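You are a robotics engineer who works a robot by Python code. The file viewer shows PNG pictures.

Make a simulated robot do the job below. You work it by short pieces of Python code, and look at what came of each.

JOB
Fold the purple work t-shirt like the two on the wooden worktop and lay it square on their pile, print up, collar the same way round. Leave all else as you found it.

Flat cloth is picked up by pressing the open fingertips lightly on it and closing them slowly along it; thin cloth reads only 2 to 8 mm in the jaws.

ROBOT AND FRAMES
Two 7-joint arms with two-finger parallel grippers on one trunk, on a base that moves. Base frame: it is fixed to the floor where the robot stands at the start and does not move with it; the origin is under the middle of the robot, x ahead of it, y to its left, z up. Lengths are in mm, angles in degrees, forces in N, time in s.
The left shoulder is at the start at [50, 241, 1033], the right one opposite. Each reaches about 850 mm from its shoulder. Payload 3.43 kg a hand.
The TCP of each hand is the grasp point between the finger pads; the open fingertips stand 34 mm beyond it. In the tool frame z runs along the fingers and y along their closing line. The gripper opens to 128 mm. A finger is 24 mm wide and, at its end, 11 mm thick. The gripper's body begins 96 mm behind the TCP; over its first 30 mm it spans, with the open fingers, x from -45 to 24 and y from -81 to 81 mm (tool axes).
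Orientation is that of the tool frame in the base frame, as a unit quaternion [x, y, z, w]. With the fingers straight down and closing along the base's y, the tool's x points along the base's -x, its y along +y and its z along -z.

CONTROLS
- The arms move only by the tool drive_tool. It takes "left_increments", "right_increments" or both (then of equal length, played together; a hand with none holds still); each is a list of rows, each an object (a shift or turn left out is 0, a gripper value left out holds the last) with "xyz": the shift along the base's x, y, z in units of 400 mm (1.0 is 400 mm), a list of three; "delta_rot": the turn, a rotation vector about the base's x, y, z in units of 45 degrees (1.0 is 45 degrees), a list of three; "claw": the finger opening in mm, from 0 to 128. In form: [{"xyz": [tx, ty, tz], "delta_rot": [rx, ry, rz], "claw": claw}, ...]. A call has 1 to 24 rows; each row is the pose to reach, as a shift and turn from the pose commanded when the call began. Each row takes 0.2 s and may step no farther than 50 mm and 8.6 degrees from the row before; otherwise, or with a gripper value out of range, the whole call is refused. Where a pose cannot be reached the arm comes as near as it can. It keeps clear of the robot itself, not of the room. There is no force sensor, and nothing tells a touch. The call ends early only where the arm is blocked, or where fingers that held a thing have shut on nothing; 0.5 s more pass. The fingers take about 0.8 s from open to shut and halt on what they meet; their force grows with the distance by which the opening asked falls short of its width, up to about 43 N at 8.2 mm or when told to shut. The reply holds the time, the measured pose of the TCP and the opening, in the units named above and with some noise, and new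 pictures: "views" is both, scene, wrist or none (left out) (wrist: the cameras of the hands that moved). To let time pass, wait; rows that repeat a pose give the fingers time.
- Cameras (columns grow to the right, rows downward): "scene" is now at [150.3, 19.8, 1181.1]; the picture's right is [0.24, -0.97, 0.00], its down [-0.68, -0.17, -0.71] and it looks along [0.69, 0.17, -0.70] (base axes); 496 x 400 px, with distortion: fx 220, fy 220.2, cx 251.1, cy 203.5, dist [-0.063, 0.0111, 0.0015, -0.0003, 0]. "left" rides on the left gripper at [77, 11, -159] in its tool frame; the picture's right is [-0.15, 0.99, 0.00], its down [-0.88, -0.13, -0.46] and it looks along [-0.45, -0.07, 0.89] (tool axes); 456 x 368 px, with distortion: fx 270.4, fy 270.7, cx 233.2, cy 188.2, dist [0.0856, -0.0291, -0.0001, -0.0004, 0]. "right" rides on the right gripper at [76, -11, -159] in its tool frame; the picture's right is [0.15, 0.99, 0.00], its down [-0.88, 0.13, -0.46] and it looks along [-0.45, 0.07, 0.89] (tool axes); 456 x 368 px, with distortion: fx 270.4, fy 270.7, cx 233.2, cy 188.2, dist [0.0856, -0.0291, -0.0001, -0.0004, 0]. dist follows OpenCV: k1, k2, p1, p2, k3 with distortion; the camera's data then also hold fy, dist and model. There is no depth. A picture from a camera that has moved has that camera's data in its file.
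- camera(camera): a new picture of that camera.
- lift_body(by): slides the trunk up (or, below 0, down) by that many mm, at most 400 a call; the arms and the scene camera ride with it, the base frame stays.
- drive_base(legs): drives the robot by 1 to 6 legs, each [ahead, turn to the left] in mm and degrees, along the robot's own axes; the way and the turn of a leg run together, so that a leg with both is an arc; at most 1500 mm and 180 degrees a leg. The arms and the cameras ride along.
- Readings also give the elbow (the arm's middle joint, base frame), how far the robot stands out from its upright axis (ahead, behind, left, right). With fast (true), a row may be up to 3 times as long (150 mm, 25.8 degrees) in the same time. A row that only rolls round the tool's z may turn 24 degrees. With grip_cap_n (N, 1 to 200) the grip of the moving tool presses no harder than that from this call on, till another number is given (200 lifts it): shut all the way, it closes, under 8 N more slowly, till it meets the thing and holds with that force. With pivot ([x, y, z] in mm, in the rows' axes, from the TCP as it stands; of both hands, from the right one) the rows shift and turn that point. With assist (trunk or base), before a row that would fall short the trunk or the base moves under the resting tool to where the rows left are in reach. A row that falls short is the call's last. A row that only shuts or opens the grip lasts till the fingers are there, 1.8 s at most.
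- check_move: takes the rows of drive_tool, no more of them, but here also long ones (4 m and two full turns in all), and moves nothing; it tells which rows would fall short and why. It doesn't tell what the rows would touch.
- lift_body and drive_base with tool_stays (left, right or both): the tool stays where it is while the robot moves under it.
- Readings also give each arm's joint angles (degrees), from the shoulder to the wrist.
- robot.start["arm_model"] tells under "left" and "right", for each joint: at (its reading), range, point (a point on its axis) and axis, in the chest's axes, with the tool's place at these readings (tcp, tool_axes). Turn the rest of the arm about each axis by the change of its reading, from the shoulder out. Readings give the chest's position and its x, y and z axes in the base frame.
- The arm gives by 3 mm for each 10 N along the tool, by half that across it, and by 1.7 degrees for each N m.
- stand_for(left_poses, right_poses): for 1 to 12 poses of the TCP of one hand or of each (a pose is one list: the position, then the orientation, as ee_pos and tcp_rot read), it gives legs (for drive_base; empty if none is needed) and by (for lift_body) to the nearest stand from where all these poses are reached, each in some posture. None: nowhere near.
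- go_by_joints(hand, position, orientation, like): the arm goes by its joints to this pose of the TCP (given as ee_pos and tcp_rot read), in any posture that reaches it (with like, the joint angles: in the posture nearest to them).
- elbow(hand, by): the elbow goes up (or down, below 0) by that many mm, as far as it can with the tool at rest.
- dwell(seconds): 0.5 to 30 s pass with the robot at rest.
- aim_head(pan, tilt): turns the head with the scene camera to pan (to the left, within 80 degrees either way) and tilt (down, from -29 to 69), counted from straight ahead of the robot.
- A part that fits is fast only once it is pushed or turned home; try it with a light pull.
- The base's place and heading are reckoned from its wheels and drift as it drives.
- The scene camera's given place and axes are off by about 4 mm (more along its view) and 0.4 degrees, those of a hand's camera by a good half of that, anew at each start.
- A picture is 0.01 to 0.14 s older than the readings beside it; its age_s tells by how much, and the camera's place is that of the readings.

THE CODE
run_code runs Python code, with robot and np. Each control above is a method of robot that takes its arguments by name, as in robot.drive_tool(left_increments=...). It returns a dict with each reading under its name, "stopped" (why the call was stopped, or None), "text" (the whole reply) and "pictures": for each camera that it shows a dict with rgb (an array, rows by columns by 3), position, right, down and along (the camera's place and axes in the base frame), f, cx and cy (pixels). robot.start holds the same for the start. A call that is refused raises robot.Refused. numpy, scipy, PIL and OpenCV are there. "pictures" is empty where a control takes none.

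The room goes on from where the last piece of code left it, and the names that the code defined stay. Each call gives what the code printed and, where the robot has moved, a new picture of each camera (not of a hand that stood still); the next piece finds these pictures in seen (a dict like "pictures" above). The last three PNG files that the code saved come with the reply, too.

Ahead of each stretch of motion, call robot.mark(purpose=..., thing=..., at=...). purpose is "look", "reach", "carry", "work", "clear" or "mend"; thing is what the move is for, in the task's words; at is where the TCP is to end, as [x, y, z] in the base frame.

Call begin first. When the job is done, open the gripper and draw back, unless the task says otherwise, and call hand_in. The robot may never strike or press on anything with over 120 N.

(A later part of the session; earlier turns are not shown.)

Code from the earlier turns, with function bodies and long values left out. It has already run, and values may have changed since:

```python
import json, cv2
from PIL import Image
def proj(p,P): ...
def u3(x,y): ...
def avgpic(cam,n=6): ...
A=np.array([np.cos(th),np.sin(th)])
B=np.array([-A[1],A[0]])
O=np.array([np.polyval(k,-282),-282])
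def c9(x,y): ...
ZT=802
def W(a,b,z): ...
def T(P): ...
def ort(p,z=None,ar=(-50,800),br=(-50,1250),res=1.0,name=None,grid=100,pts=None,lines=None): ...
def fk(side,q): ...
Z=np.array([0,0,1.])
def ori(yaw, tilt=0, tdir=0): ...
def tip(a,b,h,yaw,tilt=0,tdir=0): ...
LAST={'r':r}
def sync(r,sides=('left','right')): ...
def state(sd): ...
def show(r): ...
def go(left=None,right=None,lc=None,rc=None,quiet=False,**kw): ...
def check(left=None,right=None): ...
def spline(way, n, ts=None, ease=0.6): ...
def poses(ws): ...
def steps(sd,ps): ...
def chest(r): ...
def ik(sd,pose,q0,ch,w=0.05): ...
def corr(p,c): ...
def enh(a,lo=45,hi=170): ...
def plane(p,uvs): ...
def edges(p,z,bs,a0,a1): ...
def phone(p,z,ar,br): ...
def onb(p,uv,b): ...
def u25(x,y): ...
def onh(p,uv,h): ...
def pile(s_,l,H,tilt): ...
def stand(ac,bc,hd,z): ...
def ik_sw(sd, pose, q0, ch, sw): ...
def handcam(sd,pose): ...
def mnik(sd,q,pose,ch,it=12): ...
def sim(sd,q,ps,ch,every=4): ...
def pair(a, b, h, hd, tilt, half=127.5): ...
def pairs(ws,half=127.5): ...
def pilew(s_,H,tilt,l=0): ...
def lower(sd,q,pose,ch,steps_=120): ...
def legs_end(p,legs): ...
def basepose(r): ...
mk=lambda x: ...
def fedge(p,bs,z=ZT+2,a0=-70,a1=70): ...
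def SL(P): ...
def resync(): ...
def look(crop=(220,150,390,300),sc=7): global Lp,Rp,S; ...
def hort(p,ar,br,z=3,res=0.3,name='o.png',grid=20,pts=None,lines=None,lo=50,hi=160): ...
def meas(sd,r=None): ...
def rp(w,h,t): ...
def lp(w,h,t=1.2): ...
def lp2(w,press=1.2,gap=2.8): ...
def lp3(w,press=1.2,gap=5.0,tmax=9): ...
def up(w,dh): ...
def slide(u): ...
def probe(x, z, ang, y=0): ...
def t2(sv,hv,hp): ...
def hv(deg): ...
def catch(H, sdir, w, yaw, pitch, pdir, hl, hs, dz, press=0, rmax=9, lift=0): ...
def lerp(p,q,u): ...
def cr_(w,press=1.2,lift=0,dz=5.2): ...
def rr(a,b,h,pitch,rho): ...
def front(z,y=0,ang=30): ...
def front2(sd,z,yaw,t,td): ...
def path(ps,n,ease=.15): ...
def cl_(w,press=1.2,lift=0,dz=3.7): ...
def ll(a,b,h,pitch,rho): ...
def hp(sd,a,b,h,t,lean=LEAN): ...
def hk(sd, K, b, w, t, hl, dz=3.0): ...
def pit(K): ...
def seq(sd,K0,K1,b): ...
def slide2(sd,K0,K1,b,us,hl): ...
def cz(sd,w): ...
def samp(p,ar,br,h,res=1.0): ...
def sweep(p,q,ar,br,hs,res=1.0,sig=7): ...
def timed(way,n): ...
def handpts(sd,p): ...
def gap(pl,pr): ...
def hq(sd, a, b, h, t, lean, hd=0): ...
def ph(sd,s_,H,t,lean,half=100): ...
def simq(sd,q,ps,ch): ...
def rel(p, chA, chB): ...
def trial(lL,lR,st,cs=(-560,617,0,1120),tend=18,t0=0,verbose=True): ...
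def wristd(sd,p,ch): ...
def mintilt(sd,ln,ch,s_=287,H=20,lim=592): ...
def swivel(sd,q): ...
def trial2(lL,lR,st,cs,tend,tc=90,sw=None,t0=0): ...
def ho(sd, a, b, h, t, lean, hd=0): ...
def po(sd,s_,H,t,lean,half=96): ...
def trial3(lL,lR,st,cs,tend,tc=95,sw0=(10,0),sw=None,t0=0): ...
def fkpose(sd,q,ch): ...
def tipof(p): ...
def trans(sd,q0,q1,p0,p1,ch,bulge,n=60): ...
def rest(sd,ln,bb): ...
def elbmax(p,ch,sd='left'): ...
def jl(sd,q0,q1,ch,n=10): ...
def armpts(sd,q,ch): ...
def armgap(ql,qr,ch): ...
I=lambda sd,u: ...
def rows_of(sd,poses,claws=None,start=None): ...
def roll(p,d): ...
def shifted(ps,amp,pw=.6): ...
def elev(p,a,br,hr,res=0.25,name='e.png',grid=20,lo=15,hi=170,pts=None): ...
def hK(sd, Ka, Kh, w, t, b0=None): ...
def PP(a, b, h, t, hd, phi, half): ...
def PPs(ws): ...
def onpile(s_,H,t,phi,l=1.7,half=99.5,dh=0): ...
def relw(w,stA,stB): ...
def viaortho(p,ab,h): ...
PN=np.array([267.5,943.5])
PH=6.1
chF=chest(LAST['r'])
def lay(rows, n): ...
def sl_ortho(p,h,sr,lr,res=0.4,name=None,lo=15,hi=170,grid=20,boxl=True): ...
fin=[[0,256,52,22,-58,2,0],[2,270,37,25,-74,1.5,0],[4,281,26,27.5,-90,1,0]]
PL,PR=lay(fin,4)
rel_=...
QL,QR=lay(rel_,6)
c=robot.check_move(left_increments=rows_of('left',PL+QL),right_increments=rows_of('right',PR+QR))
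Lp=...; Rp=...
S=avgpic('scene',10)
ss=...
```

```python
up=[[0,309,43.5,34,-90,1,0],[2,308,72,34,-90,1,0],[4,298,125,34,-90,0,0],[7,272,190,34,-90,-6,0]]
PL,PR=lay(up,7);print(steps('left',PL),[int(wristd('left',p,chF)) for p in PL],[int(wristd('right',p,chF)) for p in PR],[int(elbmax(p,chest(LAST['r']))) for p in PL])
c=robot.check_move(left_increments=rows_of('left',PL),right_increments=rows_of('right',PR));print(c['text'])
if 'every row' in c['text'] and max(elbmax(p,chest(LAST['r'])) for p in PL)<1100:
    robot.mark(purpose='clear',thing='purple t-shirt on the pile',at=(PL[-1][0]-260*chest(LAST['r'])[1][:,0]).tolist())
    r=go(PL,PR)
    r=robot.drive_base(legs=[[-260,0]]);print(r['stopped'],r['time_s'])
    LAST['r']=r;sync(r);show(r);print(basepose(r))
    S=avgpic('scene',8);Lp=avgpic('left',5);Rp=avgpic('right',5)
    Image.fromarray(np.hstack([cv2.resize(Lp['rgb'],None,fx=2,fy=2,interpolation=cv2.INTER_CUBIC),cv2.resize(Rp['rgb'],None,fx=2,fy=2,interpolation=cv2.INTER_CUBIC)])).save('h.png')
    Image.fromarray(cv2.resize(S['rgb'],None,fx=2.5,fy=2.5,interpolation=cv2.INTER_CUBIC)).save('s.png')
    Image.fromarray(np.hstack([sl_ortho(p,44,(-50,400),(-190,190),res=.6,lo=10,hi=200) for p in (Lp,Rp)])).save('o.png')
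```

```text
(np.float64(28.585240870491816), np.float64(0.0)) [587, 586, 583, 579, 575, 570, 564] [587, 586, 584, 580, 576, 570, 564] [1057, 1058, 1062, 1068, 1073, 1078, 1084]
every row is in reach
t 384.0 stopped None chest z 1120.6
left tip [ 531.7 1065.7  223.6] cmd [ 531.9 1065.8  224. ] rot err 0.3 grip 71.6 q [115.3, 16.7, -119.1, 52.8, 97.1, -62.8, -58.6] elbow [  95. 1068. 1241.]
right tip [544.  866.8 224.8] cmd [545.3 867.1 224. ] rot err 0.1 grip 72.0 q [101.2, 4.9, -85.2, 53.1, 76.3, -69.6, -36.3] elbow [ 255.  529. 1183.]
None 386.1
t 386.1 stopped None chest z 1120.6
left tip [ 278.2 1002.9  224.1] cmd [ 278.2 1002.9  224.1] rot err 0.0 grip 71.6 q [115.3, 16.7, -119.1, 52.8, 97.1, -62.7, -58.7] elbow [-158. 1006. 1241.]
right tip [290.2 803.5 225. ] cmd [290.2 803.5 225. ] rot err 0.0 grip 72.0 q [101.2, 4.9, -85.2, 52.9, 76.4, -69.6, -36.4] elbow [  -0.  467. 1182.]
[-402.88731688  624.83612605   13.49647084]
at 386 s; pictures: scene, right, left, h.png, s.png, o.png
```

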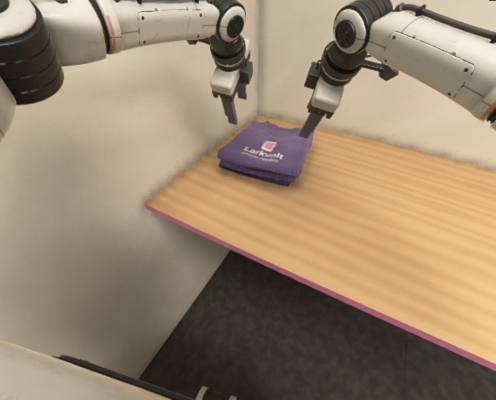

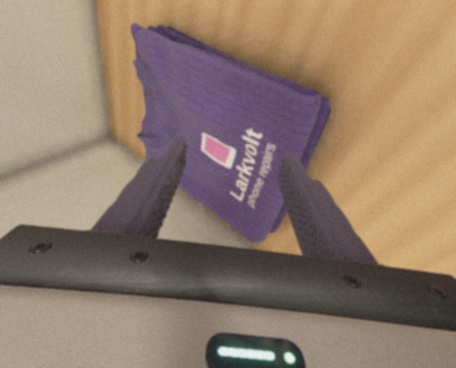

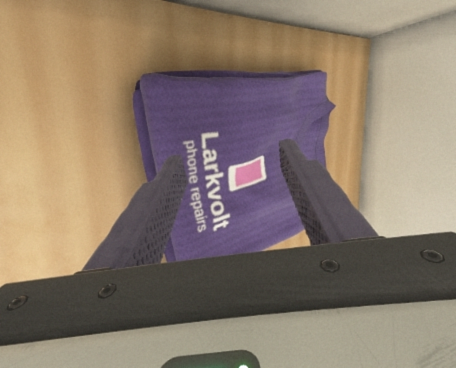

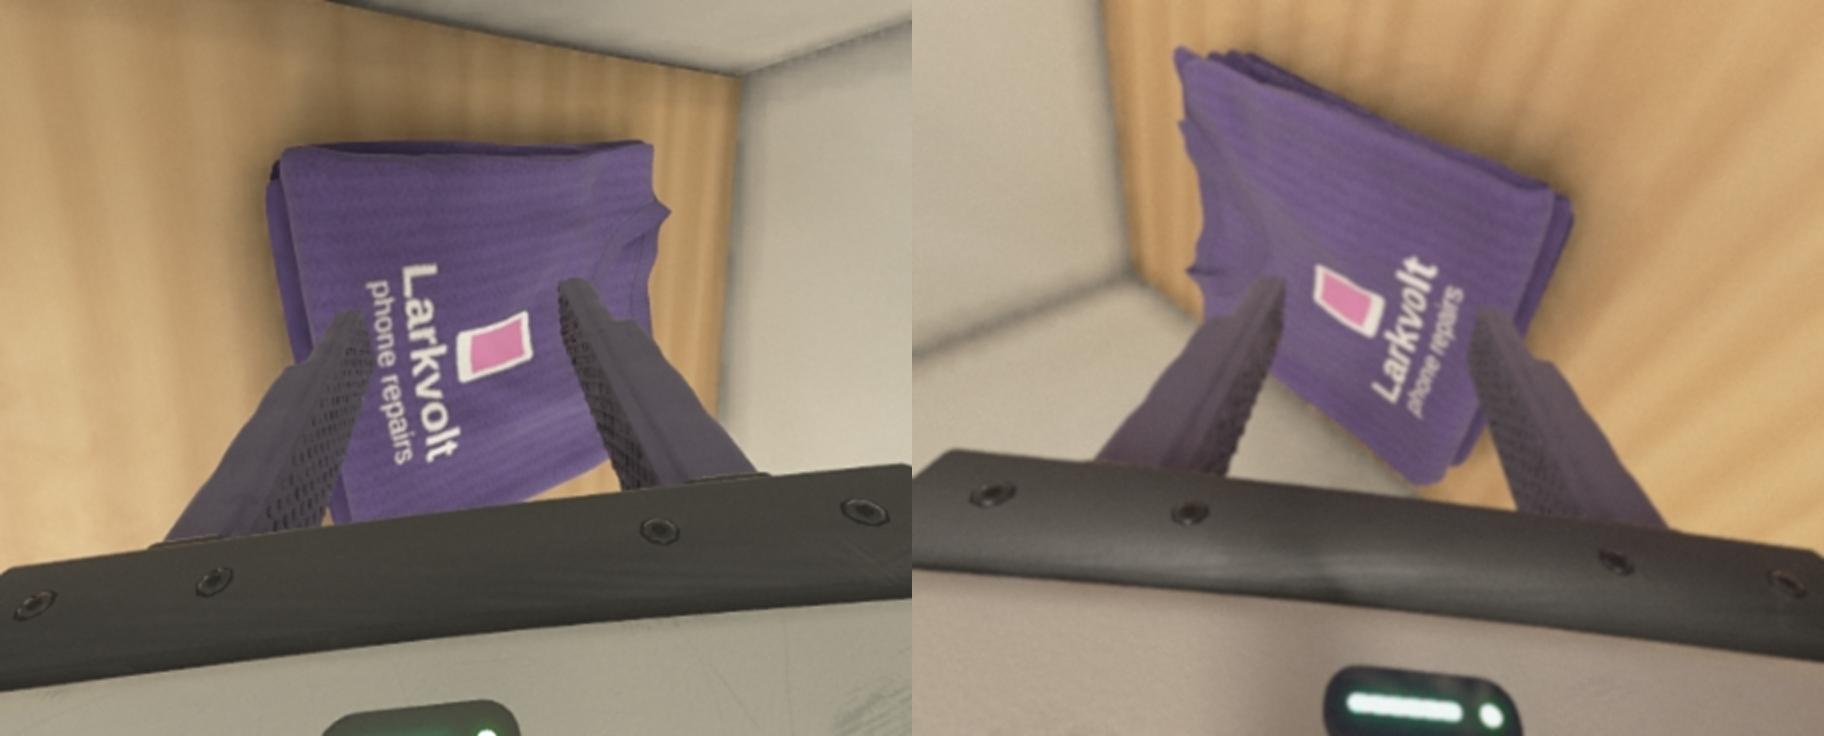

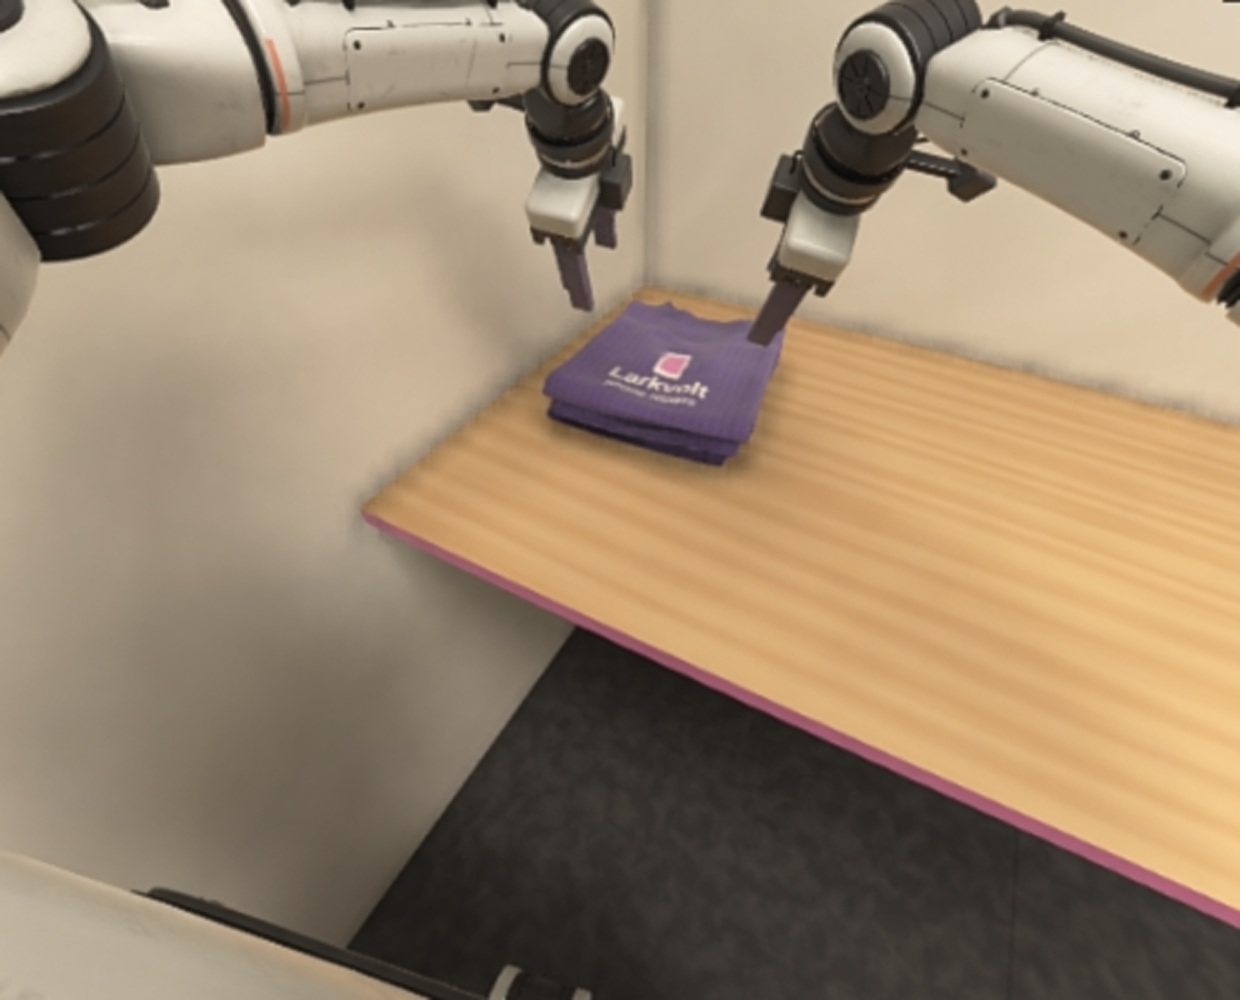

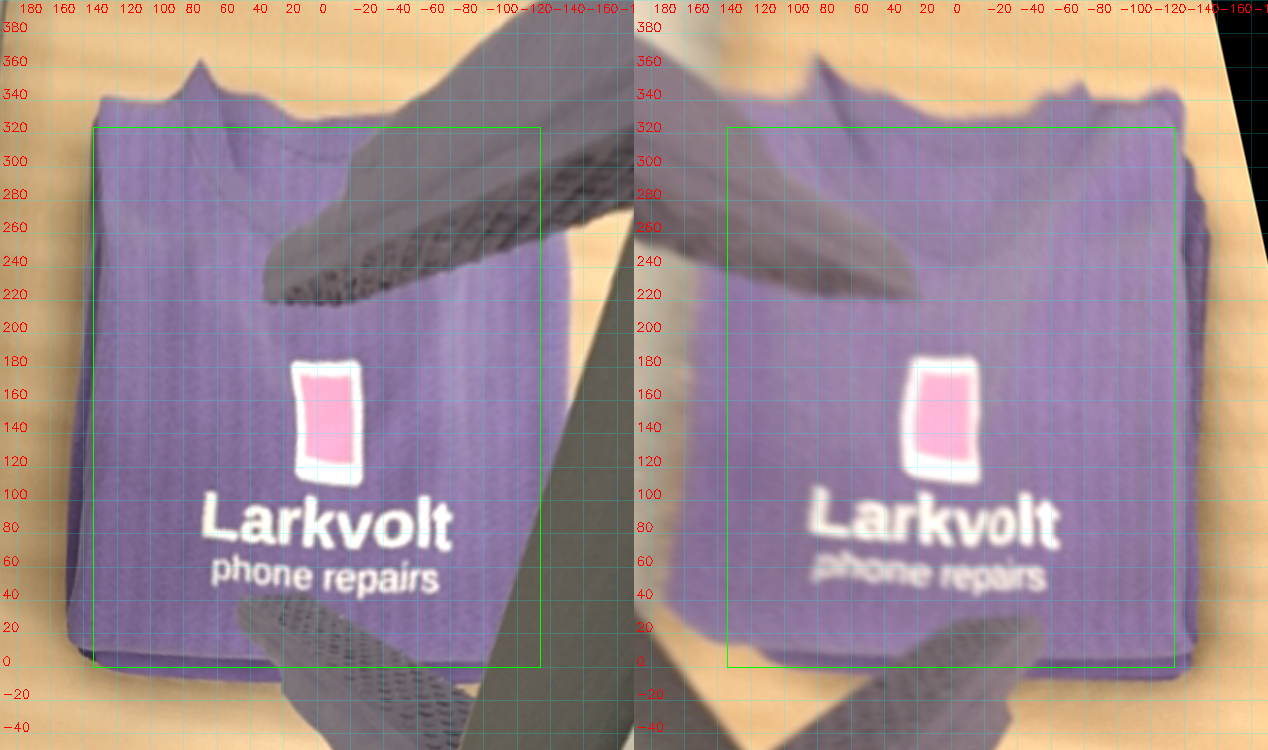

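Request:
hand_in()

```text
Handed in.
```

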